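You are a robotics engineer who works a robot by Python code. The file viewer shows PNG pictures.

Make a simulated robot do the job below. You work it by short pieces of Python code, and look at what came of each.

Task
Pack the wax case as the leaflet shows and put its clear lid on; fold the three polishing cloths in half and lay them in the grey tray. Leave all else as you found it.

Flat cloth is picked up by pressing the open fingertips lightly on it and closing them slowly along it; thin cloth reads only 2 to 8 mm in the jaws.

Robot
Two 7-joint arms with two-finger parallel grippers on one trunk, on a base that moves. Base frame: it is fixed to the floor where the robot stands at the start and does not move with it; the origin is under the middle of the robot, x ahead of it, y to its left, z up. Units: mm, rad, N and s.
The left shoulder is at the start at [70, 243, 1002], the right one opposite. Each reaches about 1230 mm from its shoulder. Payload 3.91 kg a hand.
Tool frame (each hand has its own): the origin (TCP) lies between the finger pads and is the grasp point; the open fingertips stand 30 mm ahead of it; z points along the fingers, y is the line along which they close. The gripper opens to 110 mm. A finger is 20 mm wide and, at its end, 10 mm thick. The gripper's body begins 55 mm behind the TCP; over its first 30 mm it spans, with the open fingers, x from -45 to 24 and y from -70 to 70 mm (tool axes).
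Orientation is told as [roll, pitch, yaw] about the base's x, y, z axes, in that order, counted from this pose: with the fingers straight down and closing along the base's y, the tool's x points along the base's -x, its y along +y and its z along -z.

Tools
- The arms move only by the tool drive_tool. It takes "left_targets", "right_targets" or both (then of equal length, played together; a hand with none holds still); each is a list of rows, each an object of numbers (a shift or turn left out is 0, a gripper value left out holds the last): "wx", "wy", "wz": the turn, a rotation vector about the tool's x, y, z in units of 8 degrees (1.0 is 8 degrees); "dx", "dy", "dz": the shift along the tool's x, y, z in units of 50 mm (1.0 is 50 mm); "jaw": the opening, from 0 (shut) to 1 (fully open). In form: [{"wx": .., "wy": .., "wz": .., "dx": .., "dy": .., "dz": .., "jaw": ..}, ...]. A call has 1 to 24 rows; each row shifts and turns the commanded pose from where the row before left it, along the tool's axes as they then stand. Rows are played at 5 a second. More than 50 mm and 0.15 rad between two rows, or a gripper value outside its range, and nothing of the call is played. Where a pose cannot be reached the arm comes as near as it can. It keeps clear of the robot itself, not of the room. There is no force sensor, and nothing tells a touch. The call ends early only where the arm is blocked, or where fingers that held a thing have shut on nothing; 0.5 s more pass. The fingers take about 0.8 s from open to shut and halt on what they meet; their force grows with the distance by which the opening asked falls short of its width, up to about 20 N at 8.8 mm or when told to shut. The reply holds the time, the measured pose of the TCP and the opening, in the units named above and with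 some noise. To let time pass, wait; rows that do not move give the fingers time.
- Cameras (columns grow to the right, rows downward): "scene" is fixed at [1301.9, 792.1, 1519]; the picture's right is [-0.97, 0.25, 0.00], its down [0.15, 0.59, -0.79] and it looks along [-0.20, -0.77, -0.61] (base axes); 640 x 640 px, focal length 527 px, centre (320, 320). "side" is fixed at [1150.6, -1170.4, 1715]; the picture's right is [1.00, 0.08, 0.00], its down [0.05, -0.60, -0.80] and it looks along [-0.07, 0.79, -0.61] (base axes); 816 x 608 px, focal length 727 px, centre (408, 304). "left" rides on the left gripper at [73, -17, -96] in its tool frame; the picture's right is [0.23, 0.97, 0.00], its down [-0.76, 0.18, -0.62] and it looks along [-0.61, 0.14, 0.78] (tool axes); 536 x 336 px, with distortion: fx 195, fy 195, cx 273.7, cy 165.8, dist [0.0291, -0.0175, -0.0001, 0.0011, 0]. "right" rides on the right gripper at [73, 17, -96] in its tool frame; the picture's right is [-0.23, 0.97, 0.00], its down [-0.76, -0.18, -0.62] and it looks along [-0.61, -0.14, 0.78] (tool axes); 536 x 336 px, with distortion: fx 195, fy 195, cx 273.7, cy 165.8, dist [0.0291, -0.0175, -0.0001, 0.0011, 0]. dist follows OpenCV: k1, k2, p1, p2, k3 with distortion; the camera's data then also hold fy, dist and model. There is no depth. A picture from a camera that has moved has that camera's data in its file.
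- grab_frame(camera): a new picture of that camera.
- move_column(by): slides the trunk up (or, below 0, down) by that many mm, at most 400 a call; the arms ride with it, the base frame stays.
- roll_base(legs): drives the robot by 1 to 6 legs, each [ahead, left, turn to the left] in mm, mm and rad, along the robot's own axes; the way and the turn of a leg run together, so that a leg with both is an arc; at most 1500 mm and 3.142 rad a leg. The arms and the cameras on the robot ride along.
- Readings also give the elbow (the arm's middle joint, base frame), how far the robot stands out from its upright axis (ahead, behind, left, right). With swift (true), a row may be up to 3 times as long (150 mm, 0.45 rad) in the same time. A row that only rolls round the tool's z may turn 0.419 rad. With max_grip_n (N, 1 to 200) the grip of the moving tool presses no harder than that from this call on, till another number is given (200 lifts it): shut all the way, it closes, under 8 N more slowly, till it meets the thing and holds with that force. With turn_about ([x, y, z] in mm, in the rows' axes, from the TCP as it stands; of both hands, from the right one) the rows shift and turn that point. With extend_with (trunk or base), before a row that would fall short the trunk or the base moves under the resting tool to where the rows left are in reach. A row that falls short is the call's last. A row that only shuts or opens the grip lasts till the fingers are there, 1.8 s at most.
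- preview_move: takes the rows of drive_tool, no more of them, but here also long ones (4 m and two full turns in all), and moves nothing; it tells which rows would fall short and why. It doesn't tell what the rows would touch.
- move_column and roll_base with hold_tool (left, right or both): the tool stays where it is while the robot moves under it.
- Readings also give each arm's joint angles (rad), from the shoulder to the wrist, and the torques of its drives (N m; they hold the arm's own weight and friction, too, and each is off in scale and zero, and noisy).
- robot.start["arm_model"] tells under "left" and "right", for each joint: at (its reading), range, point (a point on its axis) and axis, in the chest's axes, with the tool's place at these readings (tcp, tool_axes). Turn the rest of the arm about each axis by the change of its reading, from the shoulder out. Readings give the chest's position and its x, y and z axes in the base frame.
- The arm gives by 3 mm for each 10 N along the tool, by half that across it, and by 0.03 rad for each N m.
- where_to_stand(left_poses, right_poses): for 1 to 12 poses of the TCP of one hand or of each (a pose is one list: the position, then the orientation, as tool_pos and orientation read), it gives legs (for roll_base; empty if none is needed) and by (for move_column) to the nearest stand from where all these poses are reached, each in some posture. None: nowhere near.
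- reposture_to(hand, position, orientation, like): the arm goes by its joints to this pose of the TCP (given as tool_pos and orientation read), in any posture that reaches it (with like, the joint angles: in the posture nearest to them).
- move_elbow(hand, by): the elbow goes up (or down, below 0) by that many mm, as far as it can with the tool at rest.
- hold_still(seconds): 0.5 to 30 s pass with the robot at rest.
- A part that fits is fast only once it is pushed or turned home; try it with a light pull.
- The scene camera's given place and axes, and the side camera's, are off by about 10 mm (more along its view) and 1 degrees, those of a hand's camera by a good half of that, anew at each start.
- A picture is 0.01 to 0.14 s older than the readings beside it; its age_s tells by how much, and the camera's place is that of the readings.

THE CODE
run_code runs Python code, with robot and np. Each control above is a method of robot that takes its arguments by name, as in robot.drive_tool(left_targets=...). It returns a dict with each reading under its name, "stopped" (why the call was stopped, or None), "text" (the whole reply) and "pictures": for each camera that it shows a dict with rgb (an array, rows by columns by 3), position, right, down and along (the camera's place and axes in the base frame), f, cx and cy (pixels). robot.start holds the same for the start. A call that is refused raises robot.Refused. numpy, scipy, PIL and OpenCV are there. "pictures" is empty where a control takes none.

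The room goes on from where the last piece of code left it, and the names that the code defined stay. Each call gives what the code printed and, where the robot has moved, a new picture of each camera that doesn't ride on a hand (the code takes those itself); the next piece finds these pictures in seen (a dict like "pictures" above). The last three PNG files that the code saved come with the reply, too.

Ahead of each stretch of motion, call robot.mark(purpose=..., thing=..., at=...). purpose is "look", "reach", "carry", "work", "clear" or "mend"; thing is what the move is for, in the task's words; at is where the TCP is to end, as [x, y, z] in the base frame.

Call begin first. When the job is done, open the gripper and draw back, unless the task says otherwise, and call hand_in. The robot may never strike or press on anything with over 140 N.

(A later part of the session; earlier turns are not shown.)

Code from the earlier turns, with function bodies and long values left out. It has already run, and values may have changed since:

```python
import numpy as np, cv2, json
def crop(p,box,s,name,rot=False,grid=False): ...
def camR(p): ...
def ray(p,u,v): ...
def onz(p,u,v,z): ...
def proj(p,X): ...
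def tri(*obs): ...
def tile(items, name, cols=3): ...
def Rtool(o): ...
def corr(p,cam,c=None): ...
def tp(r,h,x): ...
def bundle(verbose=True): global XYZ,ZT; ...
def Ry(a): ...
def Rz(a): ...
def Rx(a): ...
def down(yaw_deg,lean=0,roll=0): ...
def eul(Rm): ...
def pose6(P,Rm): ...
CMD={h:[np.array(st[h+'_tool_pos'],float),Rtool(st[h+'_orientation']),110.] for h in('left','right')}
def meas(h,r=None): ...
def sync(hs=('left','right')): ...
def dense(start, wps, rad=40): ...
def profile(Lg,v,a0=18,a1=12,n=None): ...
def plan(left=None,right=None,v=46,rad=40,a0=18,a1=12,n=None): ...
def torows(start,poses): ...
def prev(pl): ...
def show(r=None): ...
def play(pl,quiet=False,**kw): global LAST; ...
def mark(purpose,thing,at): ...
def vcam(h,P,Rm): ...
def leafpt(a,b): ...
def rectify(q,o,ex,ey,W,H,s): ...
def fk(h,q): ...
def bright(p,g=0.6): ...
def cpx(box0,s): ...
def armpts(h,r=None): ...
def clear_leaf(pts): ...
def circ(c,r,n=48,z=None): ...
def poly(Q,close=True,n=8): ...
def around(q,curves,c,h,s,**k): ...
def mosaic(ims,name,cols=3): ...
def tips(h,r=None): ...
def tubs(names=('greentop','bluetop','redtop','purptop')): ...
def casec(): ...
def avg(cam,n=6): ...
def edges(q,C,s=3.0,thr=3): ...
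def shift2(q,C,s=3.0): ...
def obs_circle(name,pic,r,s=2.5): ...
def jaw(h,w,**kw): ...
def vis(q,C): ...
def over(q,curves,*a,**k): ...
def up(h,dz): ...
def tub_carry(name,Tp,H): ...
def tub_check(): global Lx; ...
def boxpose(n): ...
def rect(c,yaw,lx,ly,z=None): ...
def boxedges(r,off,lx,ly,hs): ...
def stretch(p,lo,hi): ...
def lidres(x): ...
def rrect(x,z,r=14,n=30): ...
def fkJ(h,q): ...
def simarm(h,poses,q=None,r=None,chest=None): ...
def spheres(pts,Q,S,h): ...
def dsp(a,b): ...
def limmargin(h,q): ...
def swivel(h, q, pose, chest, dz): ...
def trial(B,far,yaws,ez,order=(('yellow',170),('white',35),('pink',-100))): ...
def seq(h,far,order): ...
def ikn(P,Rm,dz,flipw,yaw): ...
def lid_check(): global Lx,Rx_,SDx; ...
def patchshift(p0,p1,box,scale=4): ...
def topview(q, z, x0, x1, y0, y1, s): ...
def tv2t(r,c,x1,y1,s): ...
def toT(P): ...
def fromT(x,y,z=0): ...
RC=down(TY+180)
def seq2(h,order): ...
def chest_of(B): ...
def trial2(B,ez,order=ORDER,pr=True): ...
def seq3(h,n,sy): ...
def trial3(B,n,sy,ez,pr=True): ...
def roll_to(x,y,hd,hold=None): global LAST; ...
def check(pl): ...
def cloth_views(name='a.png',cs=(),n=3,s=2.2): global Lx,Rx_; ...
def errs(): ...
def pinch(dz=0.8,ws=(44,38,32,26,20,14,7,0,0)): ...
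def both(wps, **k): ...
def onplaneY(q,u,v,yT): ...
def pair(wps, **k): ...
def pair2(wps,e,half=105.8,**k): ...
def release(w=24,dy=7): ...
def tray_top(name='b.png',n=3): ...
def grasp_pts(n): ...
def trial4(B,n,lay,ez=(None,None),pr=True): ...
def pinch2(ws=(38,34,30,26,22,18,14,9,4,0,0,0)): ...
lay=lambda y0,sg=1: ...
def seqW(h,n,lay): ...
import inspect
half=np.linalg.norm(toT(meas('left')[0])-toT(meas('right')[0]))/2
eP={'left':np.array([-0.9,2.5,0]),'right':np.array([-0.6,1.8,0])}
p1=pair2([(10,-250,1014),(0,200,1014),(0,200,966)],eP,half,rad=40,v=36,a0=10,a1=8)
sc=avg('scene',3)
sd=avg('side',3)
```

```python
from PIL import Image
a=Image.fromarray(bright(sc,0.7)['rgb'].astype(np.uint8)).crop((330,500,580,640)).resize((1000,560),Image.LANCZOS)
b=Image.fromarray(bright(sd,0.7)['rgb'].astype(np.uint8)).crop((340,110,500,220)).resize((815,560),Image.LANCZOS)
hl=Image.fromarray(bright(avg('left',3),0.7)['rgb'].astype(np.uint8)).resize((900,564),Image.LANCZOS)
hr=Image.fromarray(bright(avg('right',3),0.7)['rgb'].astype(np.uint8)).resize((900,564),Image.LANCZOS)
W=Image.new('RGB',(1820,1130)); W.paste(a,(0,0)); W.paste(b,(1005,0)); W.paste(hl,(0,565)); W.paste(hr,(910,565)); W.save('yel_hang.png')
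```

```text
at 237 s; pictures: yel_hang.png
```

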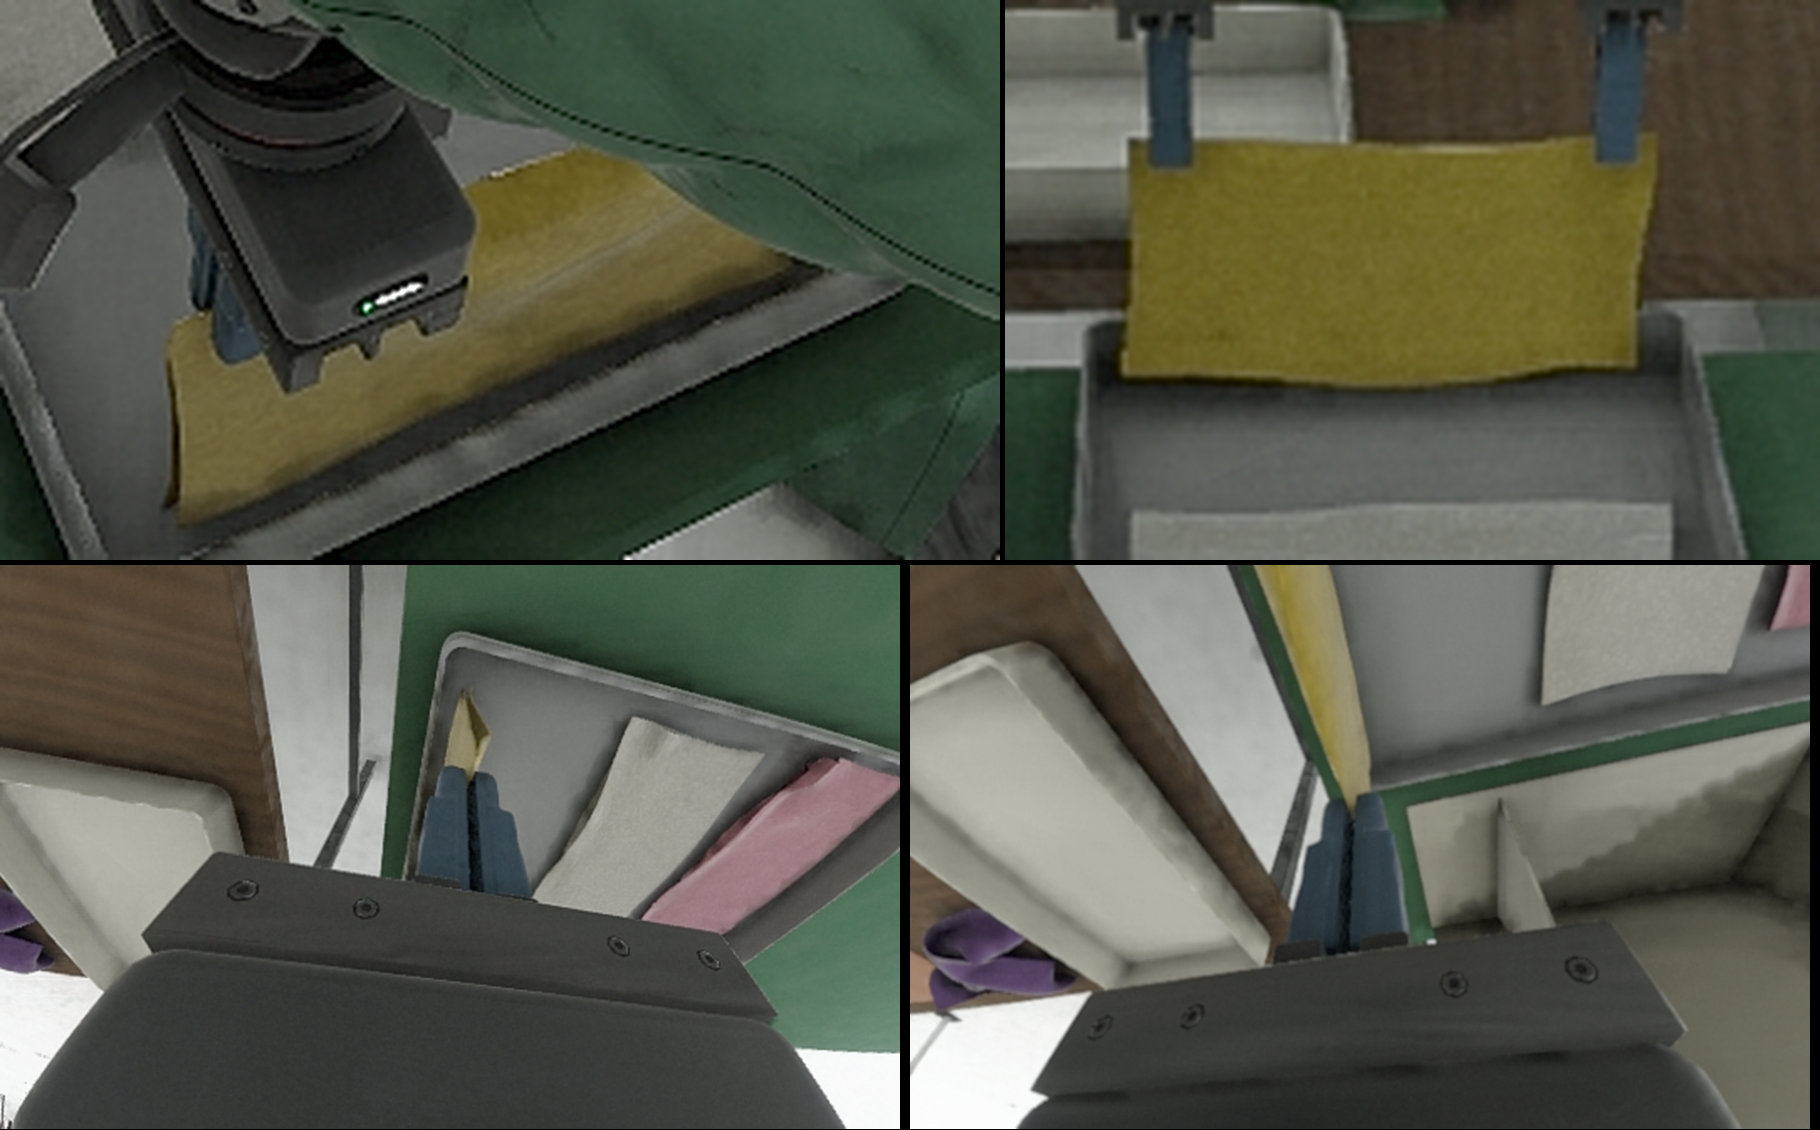

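```python
e0={'left':np.array([-0.6,0.7,0]),'right':np.array([0.1,0.0,0.2])}
xm=0
wl=[(0,205,954),(0,181,944),(0,156,929),(0,131,905),(0,108,874),(0,93,849),(0,82,842)]
p2=pair2(wl,e0,half,rad=11,v=14,a0=8,a1=5)
check(p2); rr=prev(p2)
if 'every row' in rr['text']:
    mark('carry','yellow polishing cloth',fromT(-half,82,842))
    r=play(p2)
    print(errs(), toT(meas('left')[0]), toT(meas('right')[0]))
    sc=avg('scene',3); sd=avg('side',3)
    a=Image.fromarray(bright(sc,0.7)['rgb'].astype(np.uint8)).crop((300,470,580,640)).resize((922,560),Image.LANCZOS)
    b=Image.fromarray(bright(sd,0.7)['rgb'].astype(np.uint8)).crop((340,150,500,260)).resize((815,560),Image.LANCZOS)
    hl=Image.fromarray(bright(avg('left',3),0.7)['rgb'].astype(np.uint8)).resize((900,564),Image.LANCZOS)
    hr=Image.fromarray(bright(avg('right',3),0.7)['rgb'].astype(np.uint8)).resize((900,564),Image.LANCZOS)
    W=Image.new('RGB',(1820,1130)); W.paste(a,(0,0)); W.paste(b,(1005,0)); W.paste(hl,(0,565)); W.paste(hr,(910,565)); W.save('yel_laid.png')
```

```text
self/L/R [ 64. 193.  80.] [ 0 14  9] of 15 lim [(6, 0.65), (2, 0.21)] end elbows [array([ 889.,  791., 1195.]), array([ 979.,  -58., 1249.])]
15 rows: every row is in reach
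left [1161.9  412.2  842.1] ori [   0.    -0.2 -173.8] w 2.6 err [-0.5 -0.1  0.1] [-0.   0.2 -0.1] elb [872.0, 789.0, 1209.0] q [1.36, 0.9, -1.77, 1.76, -1.79, 1.24, 1.13]
right [944.2 388.5 842.1] ori [  -0.1   -0.1 -173.8] w 2.6 err [ 0.1 -0.5  0.3] [ 0.1  0.1 -0.1] elb [967.0, -63.0, 1260.1] q [1.54, -0.03, -2.04, 1.77, 1.43, -1.12, -1.52]
t 240.5 base [381.6, 189.6, -0.105] chest [395.8, 197.2, 1291.6] stopped None
{'left': array([-0.5, -0.1,  0.1]), 'right': array([ 0.1, -0.5,  0.3])} [109.5  81.2] [-109.5   81.5]
at 241 s; pictures: scene, side, yel_laid.png
```

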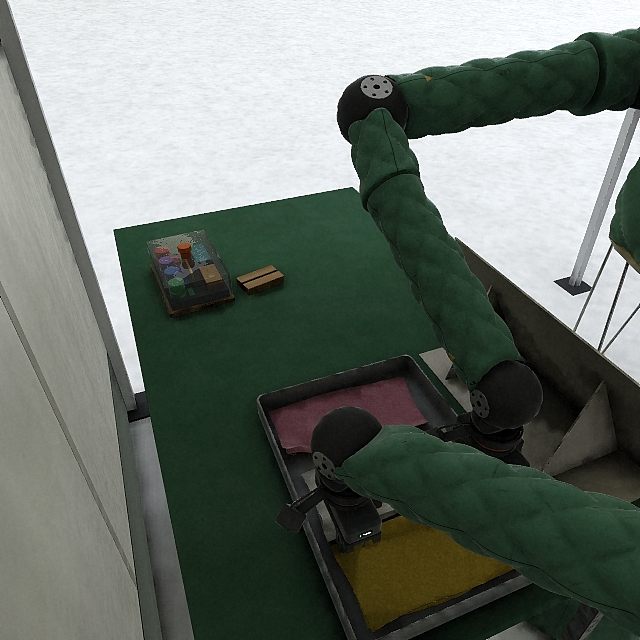

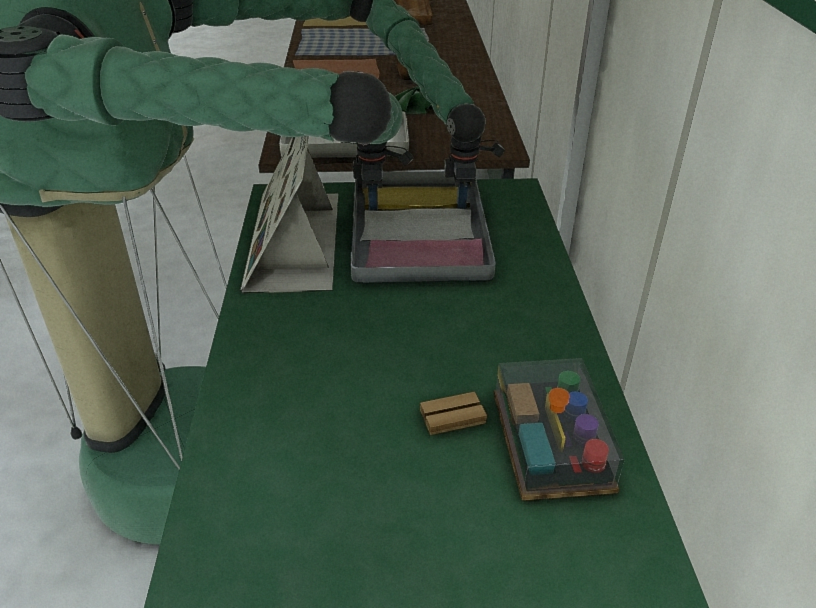

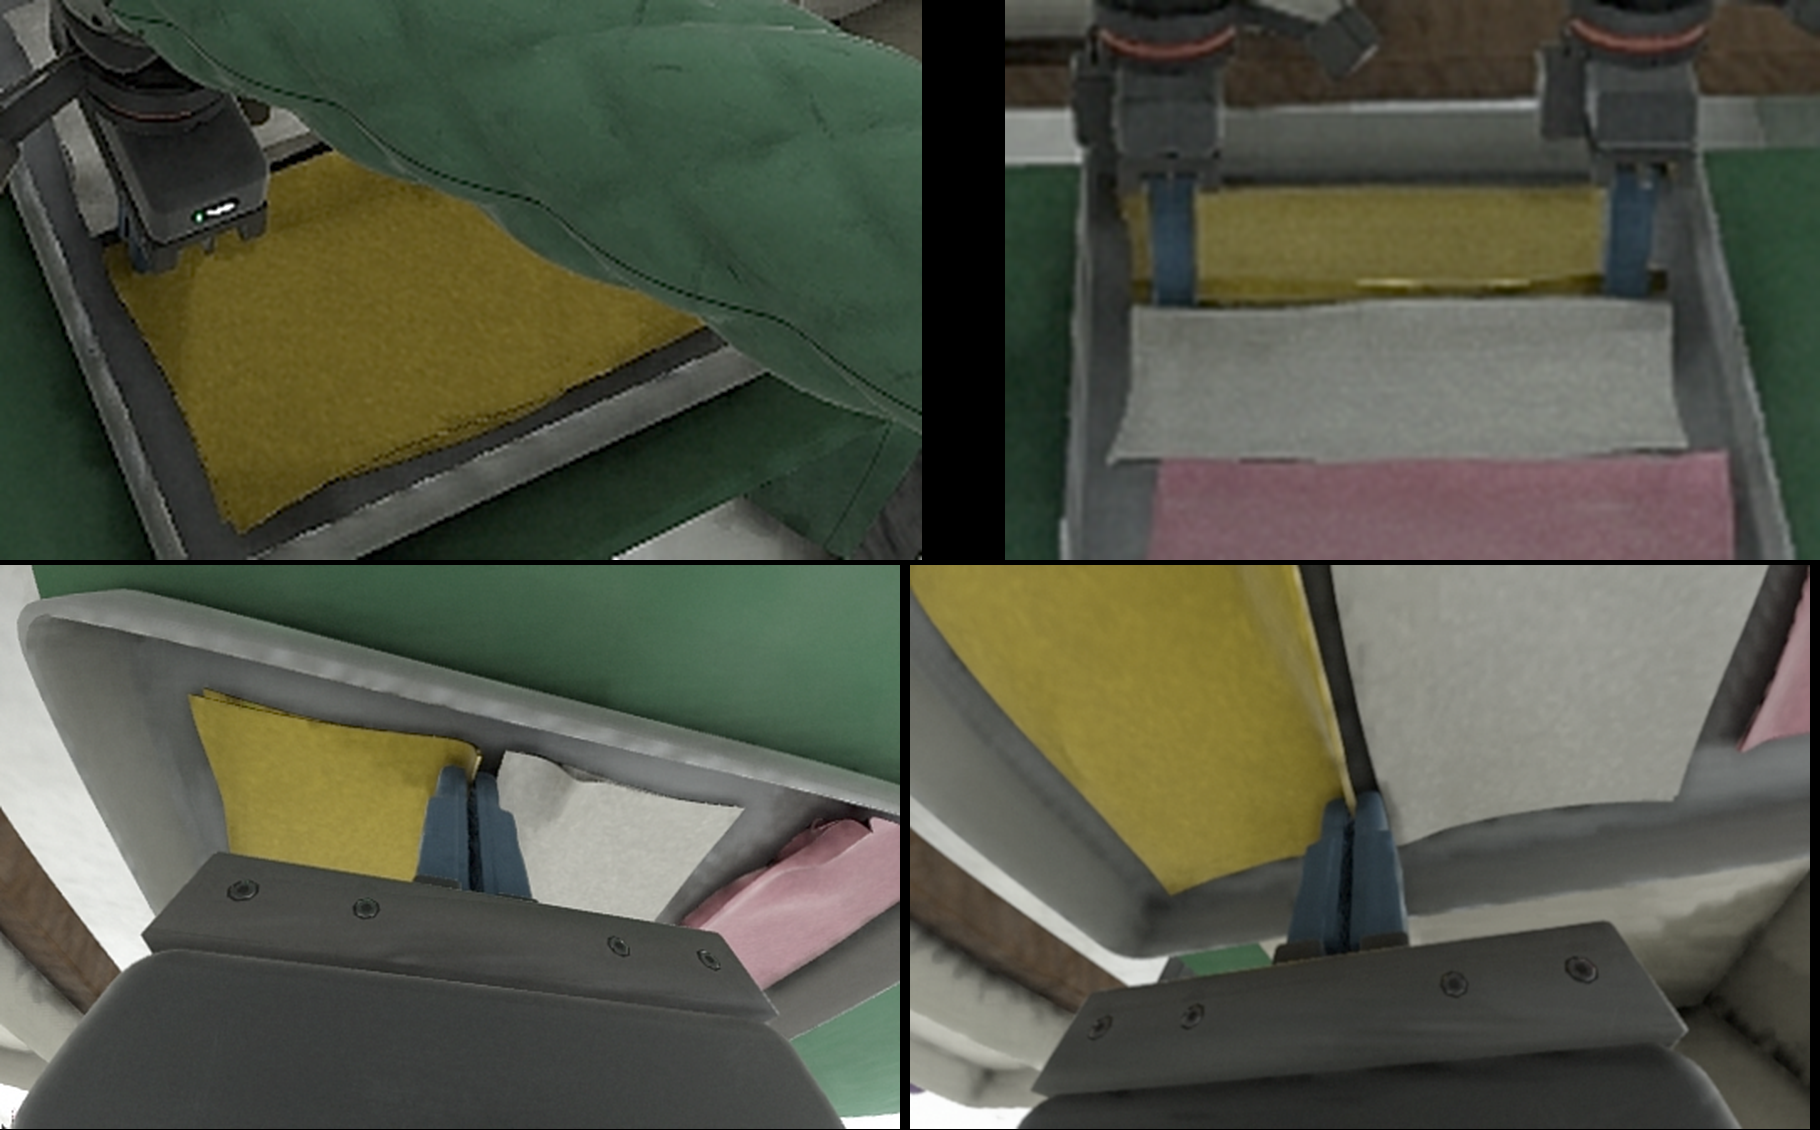

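```python
import copy
save=copy.deepcopy(CMD)
for h in('left','right'): CMD[h]=[CMD[h][0]+[0,0,5],CMD[h][1],16.]
p3=plan(**{h:[(CMD[h][0]+[0,0,60],RC,16),(CMD[h][0]+[0,0,190],RC,60),(fromT(40+s*125,-330,1080),RC,110)] for h,s in(('left',1),('right',-1))},v=44,rad=60,a0=8,a1=12)
check(p3)
CMD.update(save)
rr=prev(p3)
```

```text
self/L/R [ 64. 157.  80.] [ 4 14  1] of 17 lim [(6, 0.48), (2, 0.38)] end elbows [array([1032.,  450., 1285.]), array([ 793., -446., 1390.])]
17 rows: every row is in reach
at 241 s; pictures: scene, side
```

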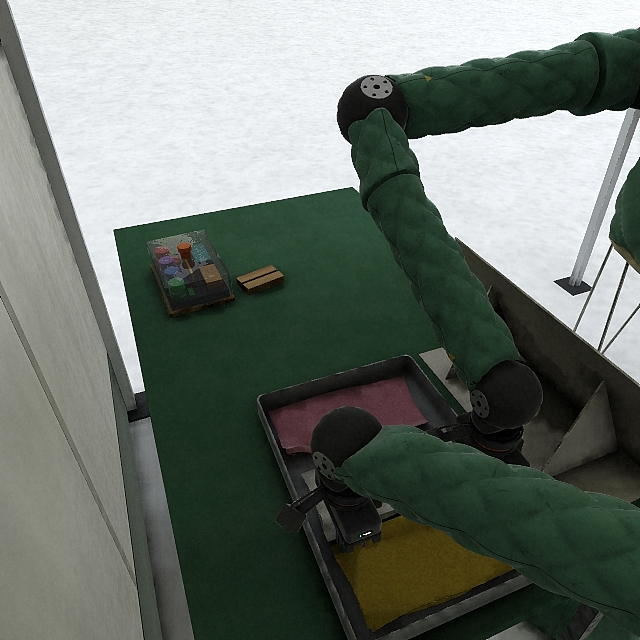

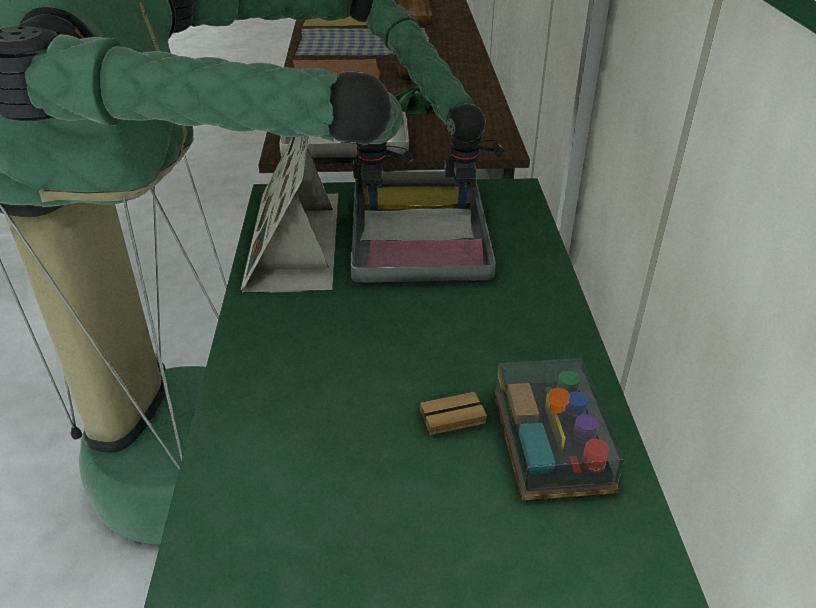

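```python
mark('clear','yellow polishing cloth',fromT(30-120,-290,1060))
r=release(16,-1)
print({h:meas(h)[-1] if not hasattr(meas(h)[-1],'shape') or np.ndim(meas(h)[-1])==0 else None for h in('left','right')})
p3=plan(**{h:[(CMD[h][0]+[0,0,55],RC,16),(CMD[h][0]+[0,0,185],RC,60),(fromT(30+s*120,-290,1060),RC,110)] for h,s in(('left',1),('right',-1))},v=44,rad=60,a0=8,a1=12)
check(p3)
r=play(p3)
tray_top('tray_final1.png')
```

```text
{'left': None, 'right': None}
self/L/R [ 64. 153.  80.] [ 4 15  1] of 16 lim [(6, 0.5), (2, 0.38)] end elbows [array([1029.,  496., 1276.]), array([ 822., -420., 1386.])]
left [1242.3   48.7 1060.1] ori [   0.     0.  -173.7] w 108.2 err [-0.6  1.   0.1] [ 0.  0. -0.] elb [1015.0, 503.0, 1288.0] q [1.57, 0.32, -1.62, 1.41, -1.58, 1.51, 1.31]
right [1004.2   21.7 1060. ] ori [  -0.2    0.  -173.8] w 108.0 err [-0.2  0.3  0. ] [ 0.2  0.  -0.1] elb [811.0, -423.0, 1394.0] q [1.84, 0.7, -1.95, 2.13, 1.63, -1.29, -1.98]
t 246.6 base [381.6, 189.6, -0.105] chest [396.6, 189.9, 1292.0] stopped None
at 247 s; pictures: scene, side, tray_final1.png
```

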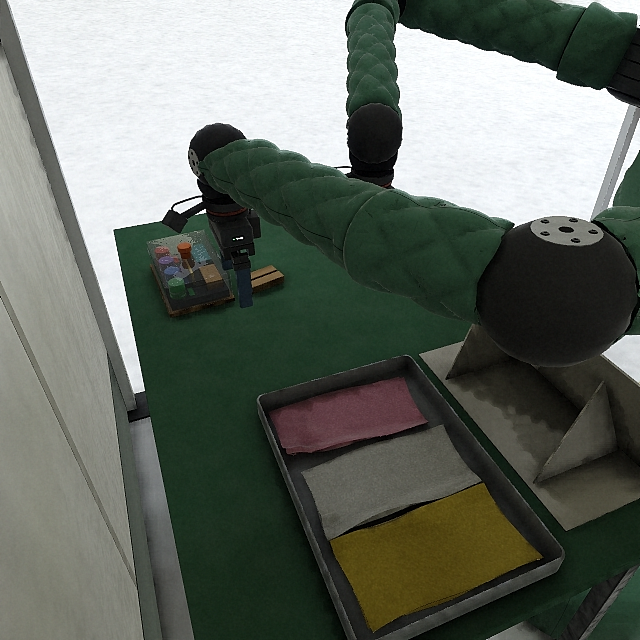

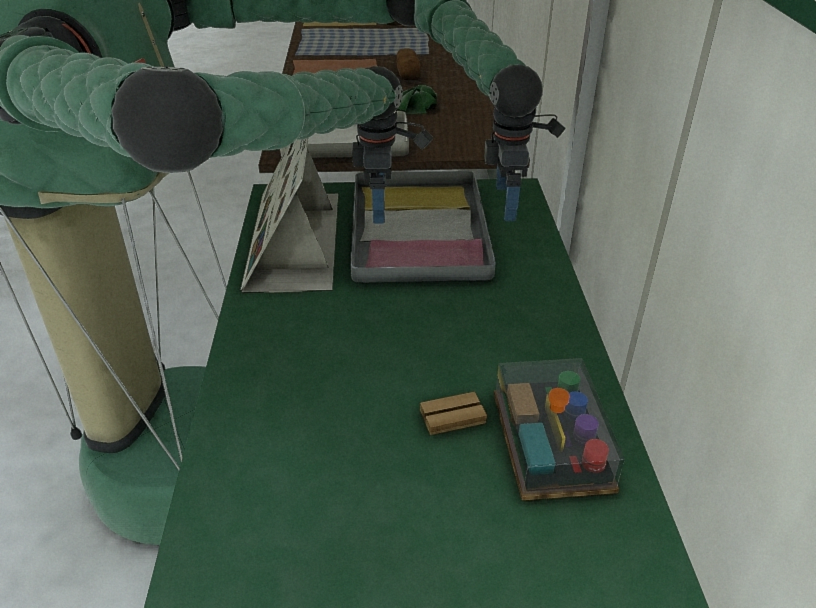

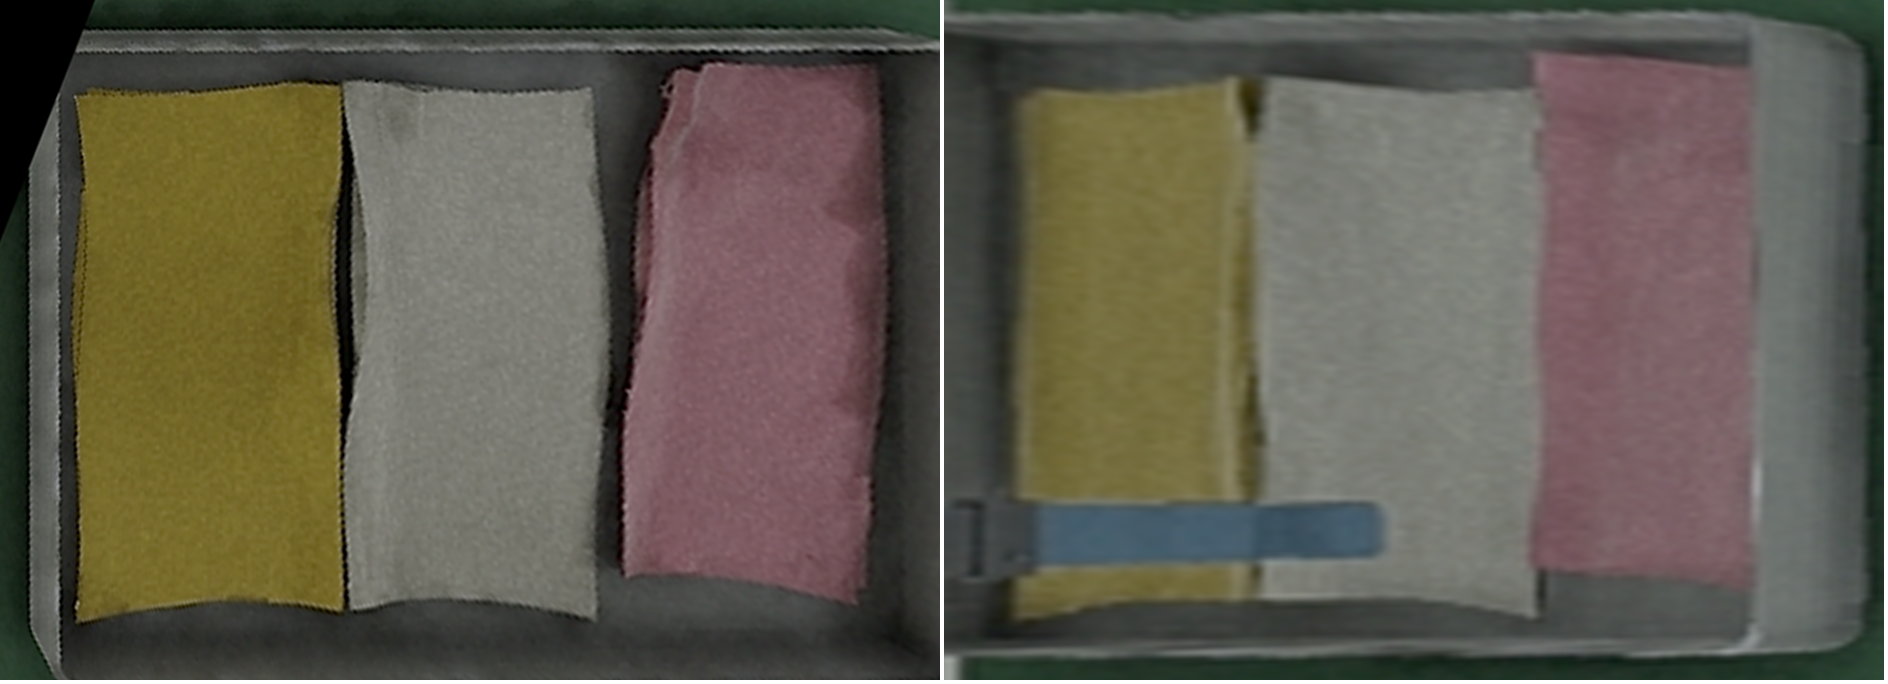

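```python
sc=avg('scene',4); sd=avg('side',4)
a=Image.fromarray(bright(sc,0.7)['rgb'].astype(np.uint8)).crop((255,350,475,490)).resize((880,560),Image.LANCZOS)
b=Image.fromarray(bright(sd,0.7)['rgb'].astype(np.uint8)).crop((405,350,645,510)).resize((840,560),Image.LANCZOS)
hl=Image.fromarray(bright(avg('left',4),0.7)['rgb'].astype(np.uint8)).resize((900,564),Image.LANCZOS)
hr=Image.fromarray(bright(avg('right',4),0.7)['rgb'].astype(np.uint8)).resize((900,564),Image.LANCZOS)
W=Image.new('RGB',(1820,1130)); W.paste(a,(0,0)); W.paste(b,(910,0)); W.paste(hl,(0,565)); W.paste(hr,(910,565)); W.save('final_views.png')
s0=robot.start['pictures']
W=Image.new('RGB',(1632,1248))
W.paste(Image.fromarray(s0['side']['rgb']),(0,0)); W.paste(Image.fromarray(sd['rgb'].astype(np.uint8)),(816,0))
W.paste(Image.fromarray(s0['scene']['rgb']),(0,608)); W.paste(Image.fromarray(sc['rgb'].astype(np.uint8)),(816,608)); W.save('start_vs_end.png')
import os; print(sorted(os.listdir('.')))
```

```text
['.link', '.mark', '.new', '.shown', 'a.png', 'b.png', 'b2.png', 'c.png', 'final_views.png', 'hang.png', 'hang2.png', 'hang3.png', 'left.png', 'now.json', 'pics', 'pleat.png', 'pleat2.png', 'printed.txt', 'right.png', 'start_vs_end.png', 'top1.png', 'top2.png', 'top3.png', 'tray.png', 'tray2.png', 'tray_before_yellow.png', 'tray_final1.png', 'yel_hang.png', 'yel_laid.png']
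at 247 s; pictures: final_views.png, start_vs_end.png
```

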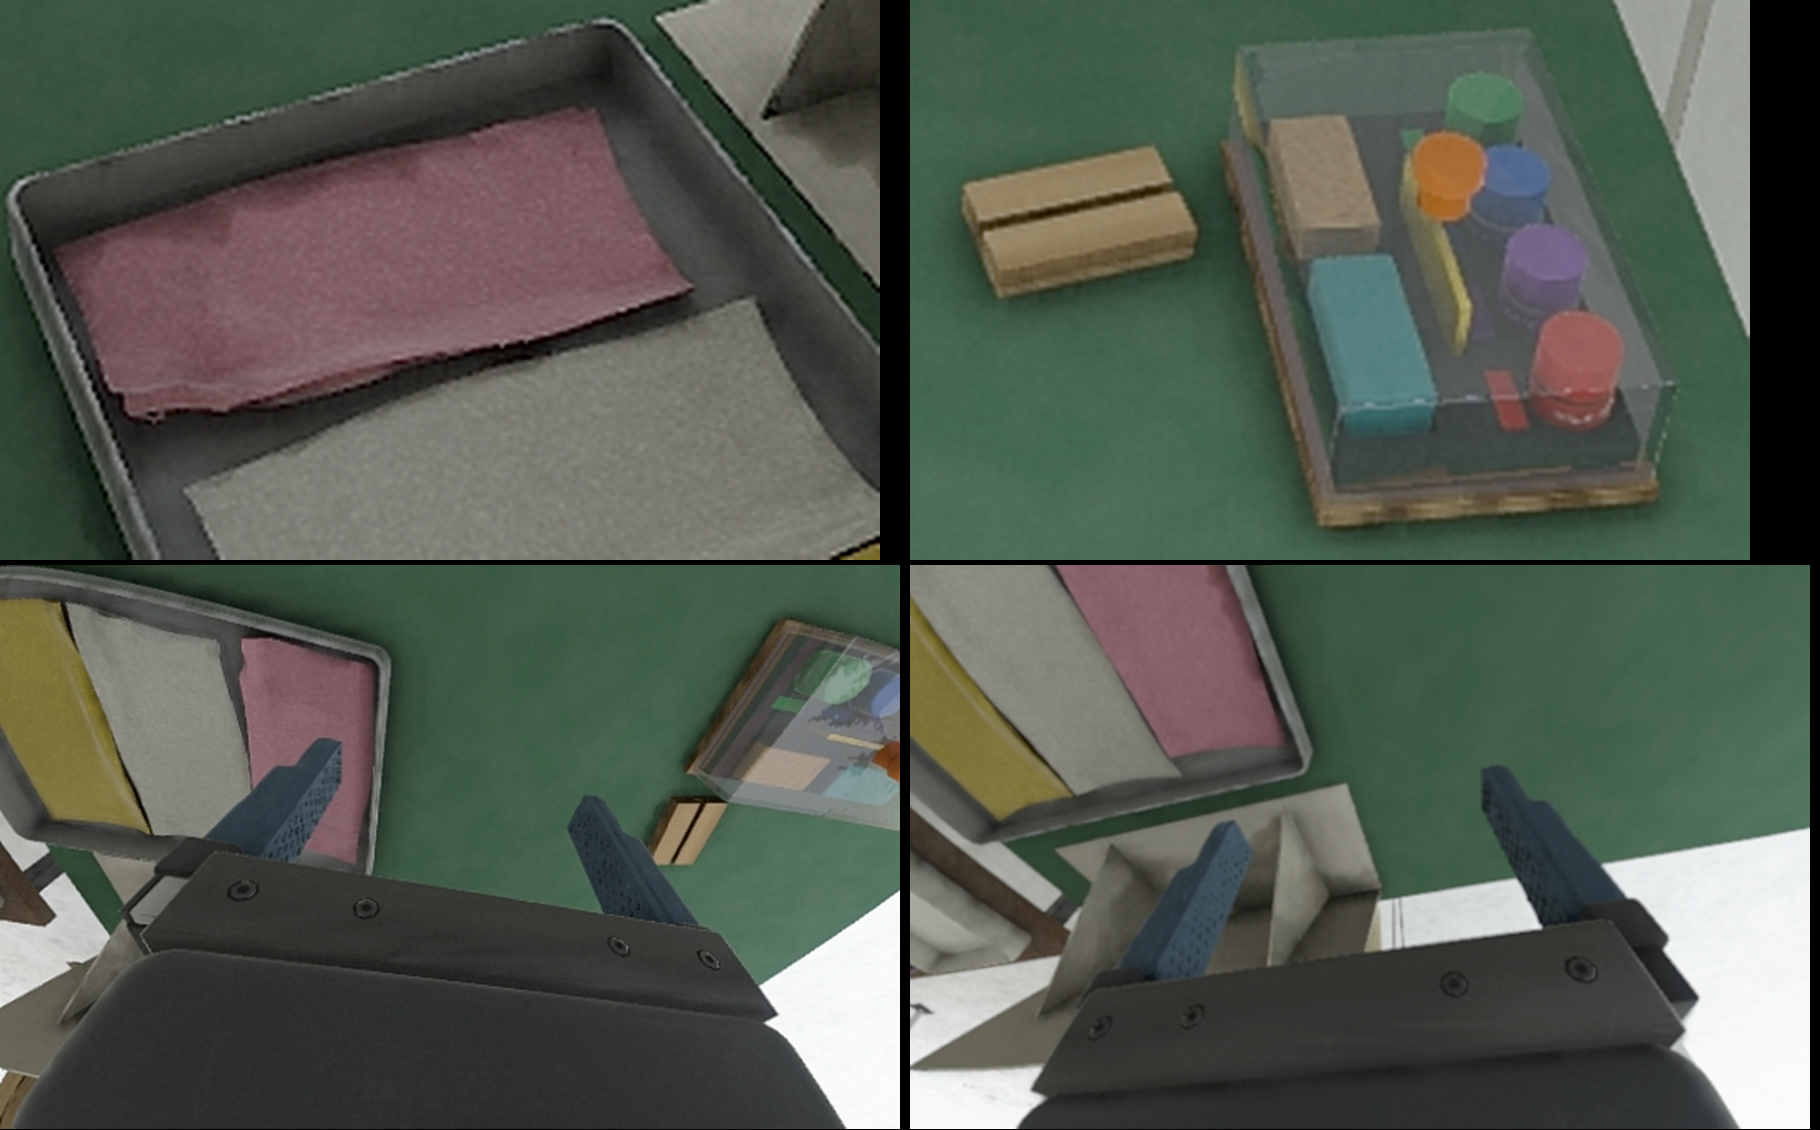

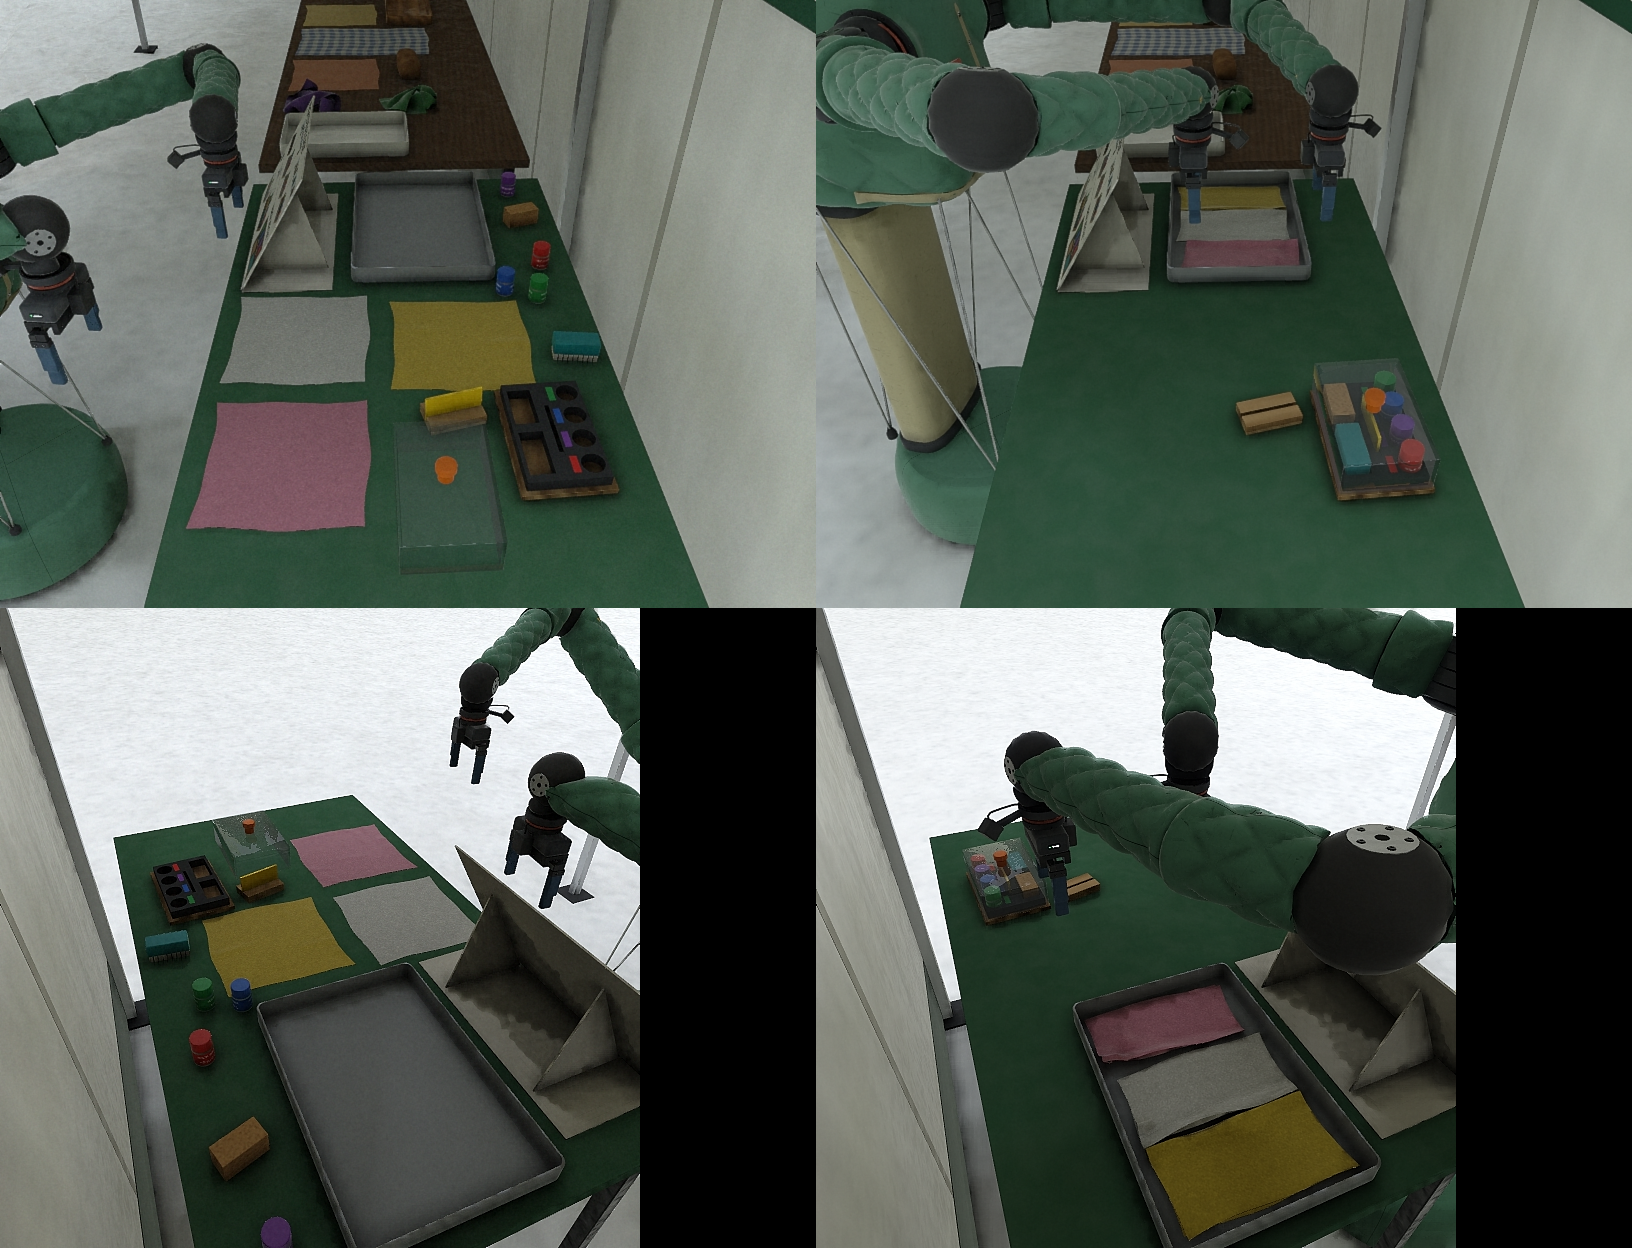

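Request:
hand_in()

```text
Handed in.
```

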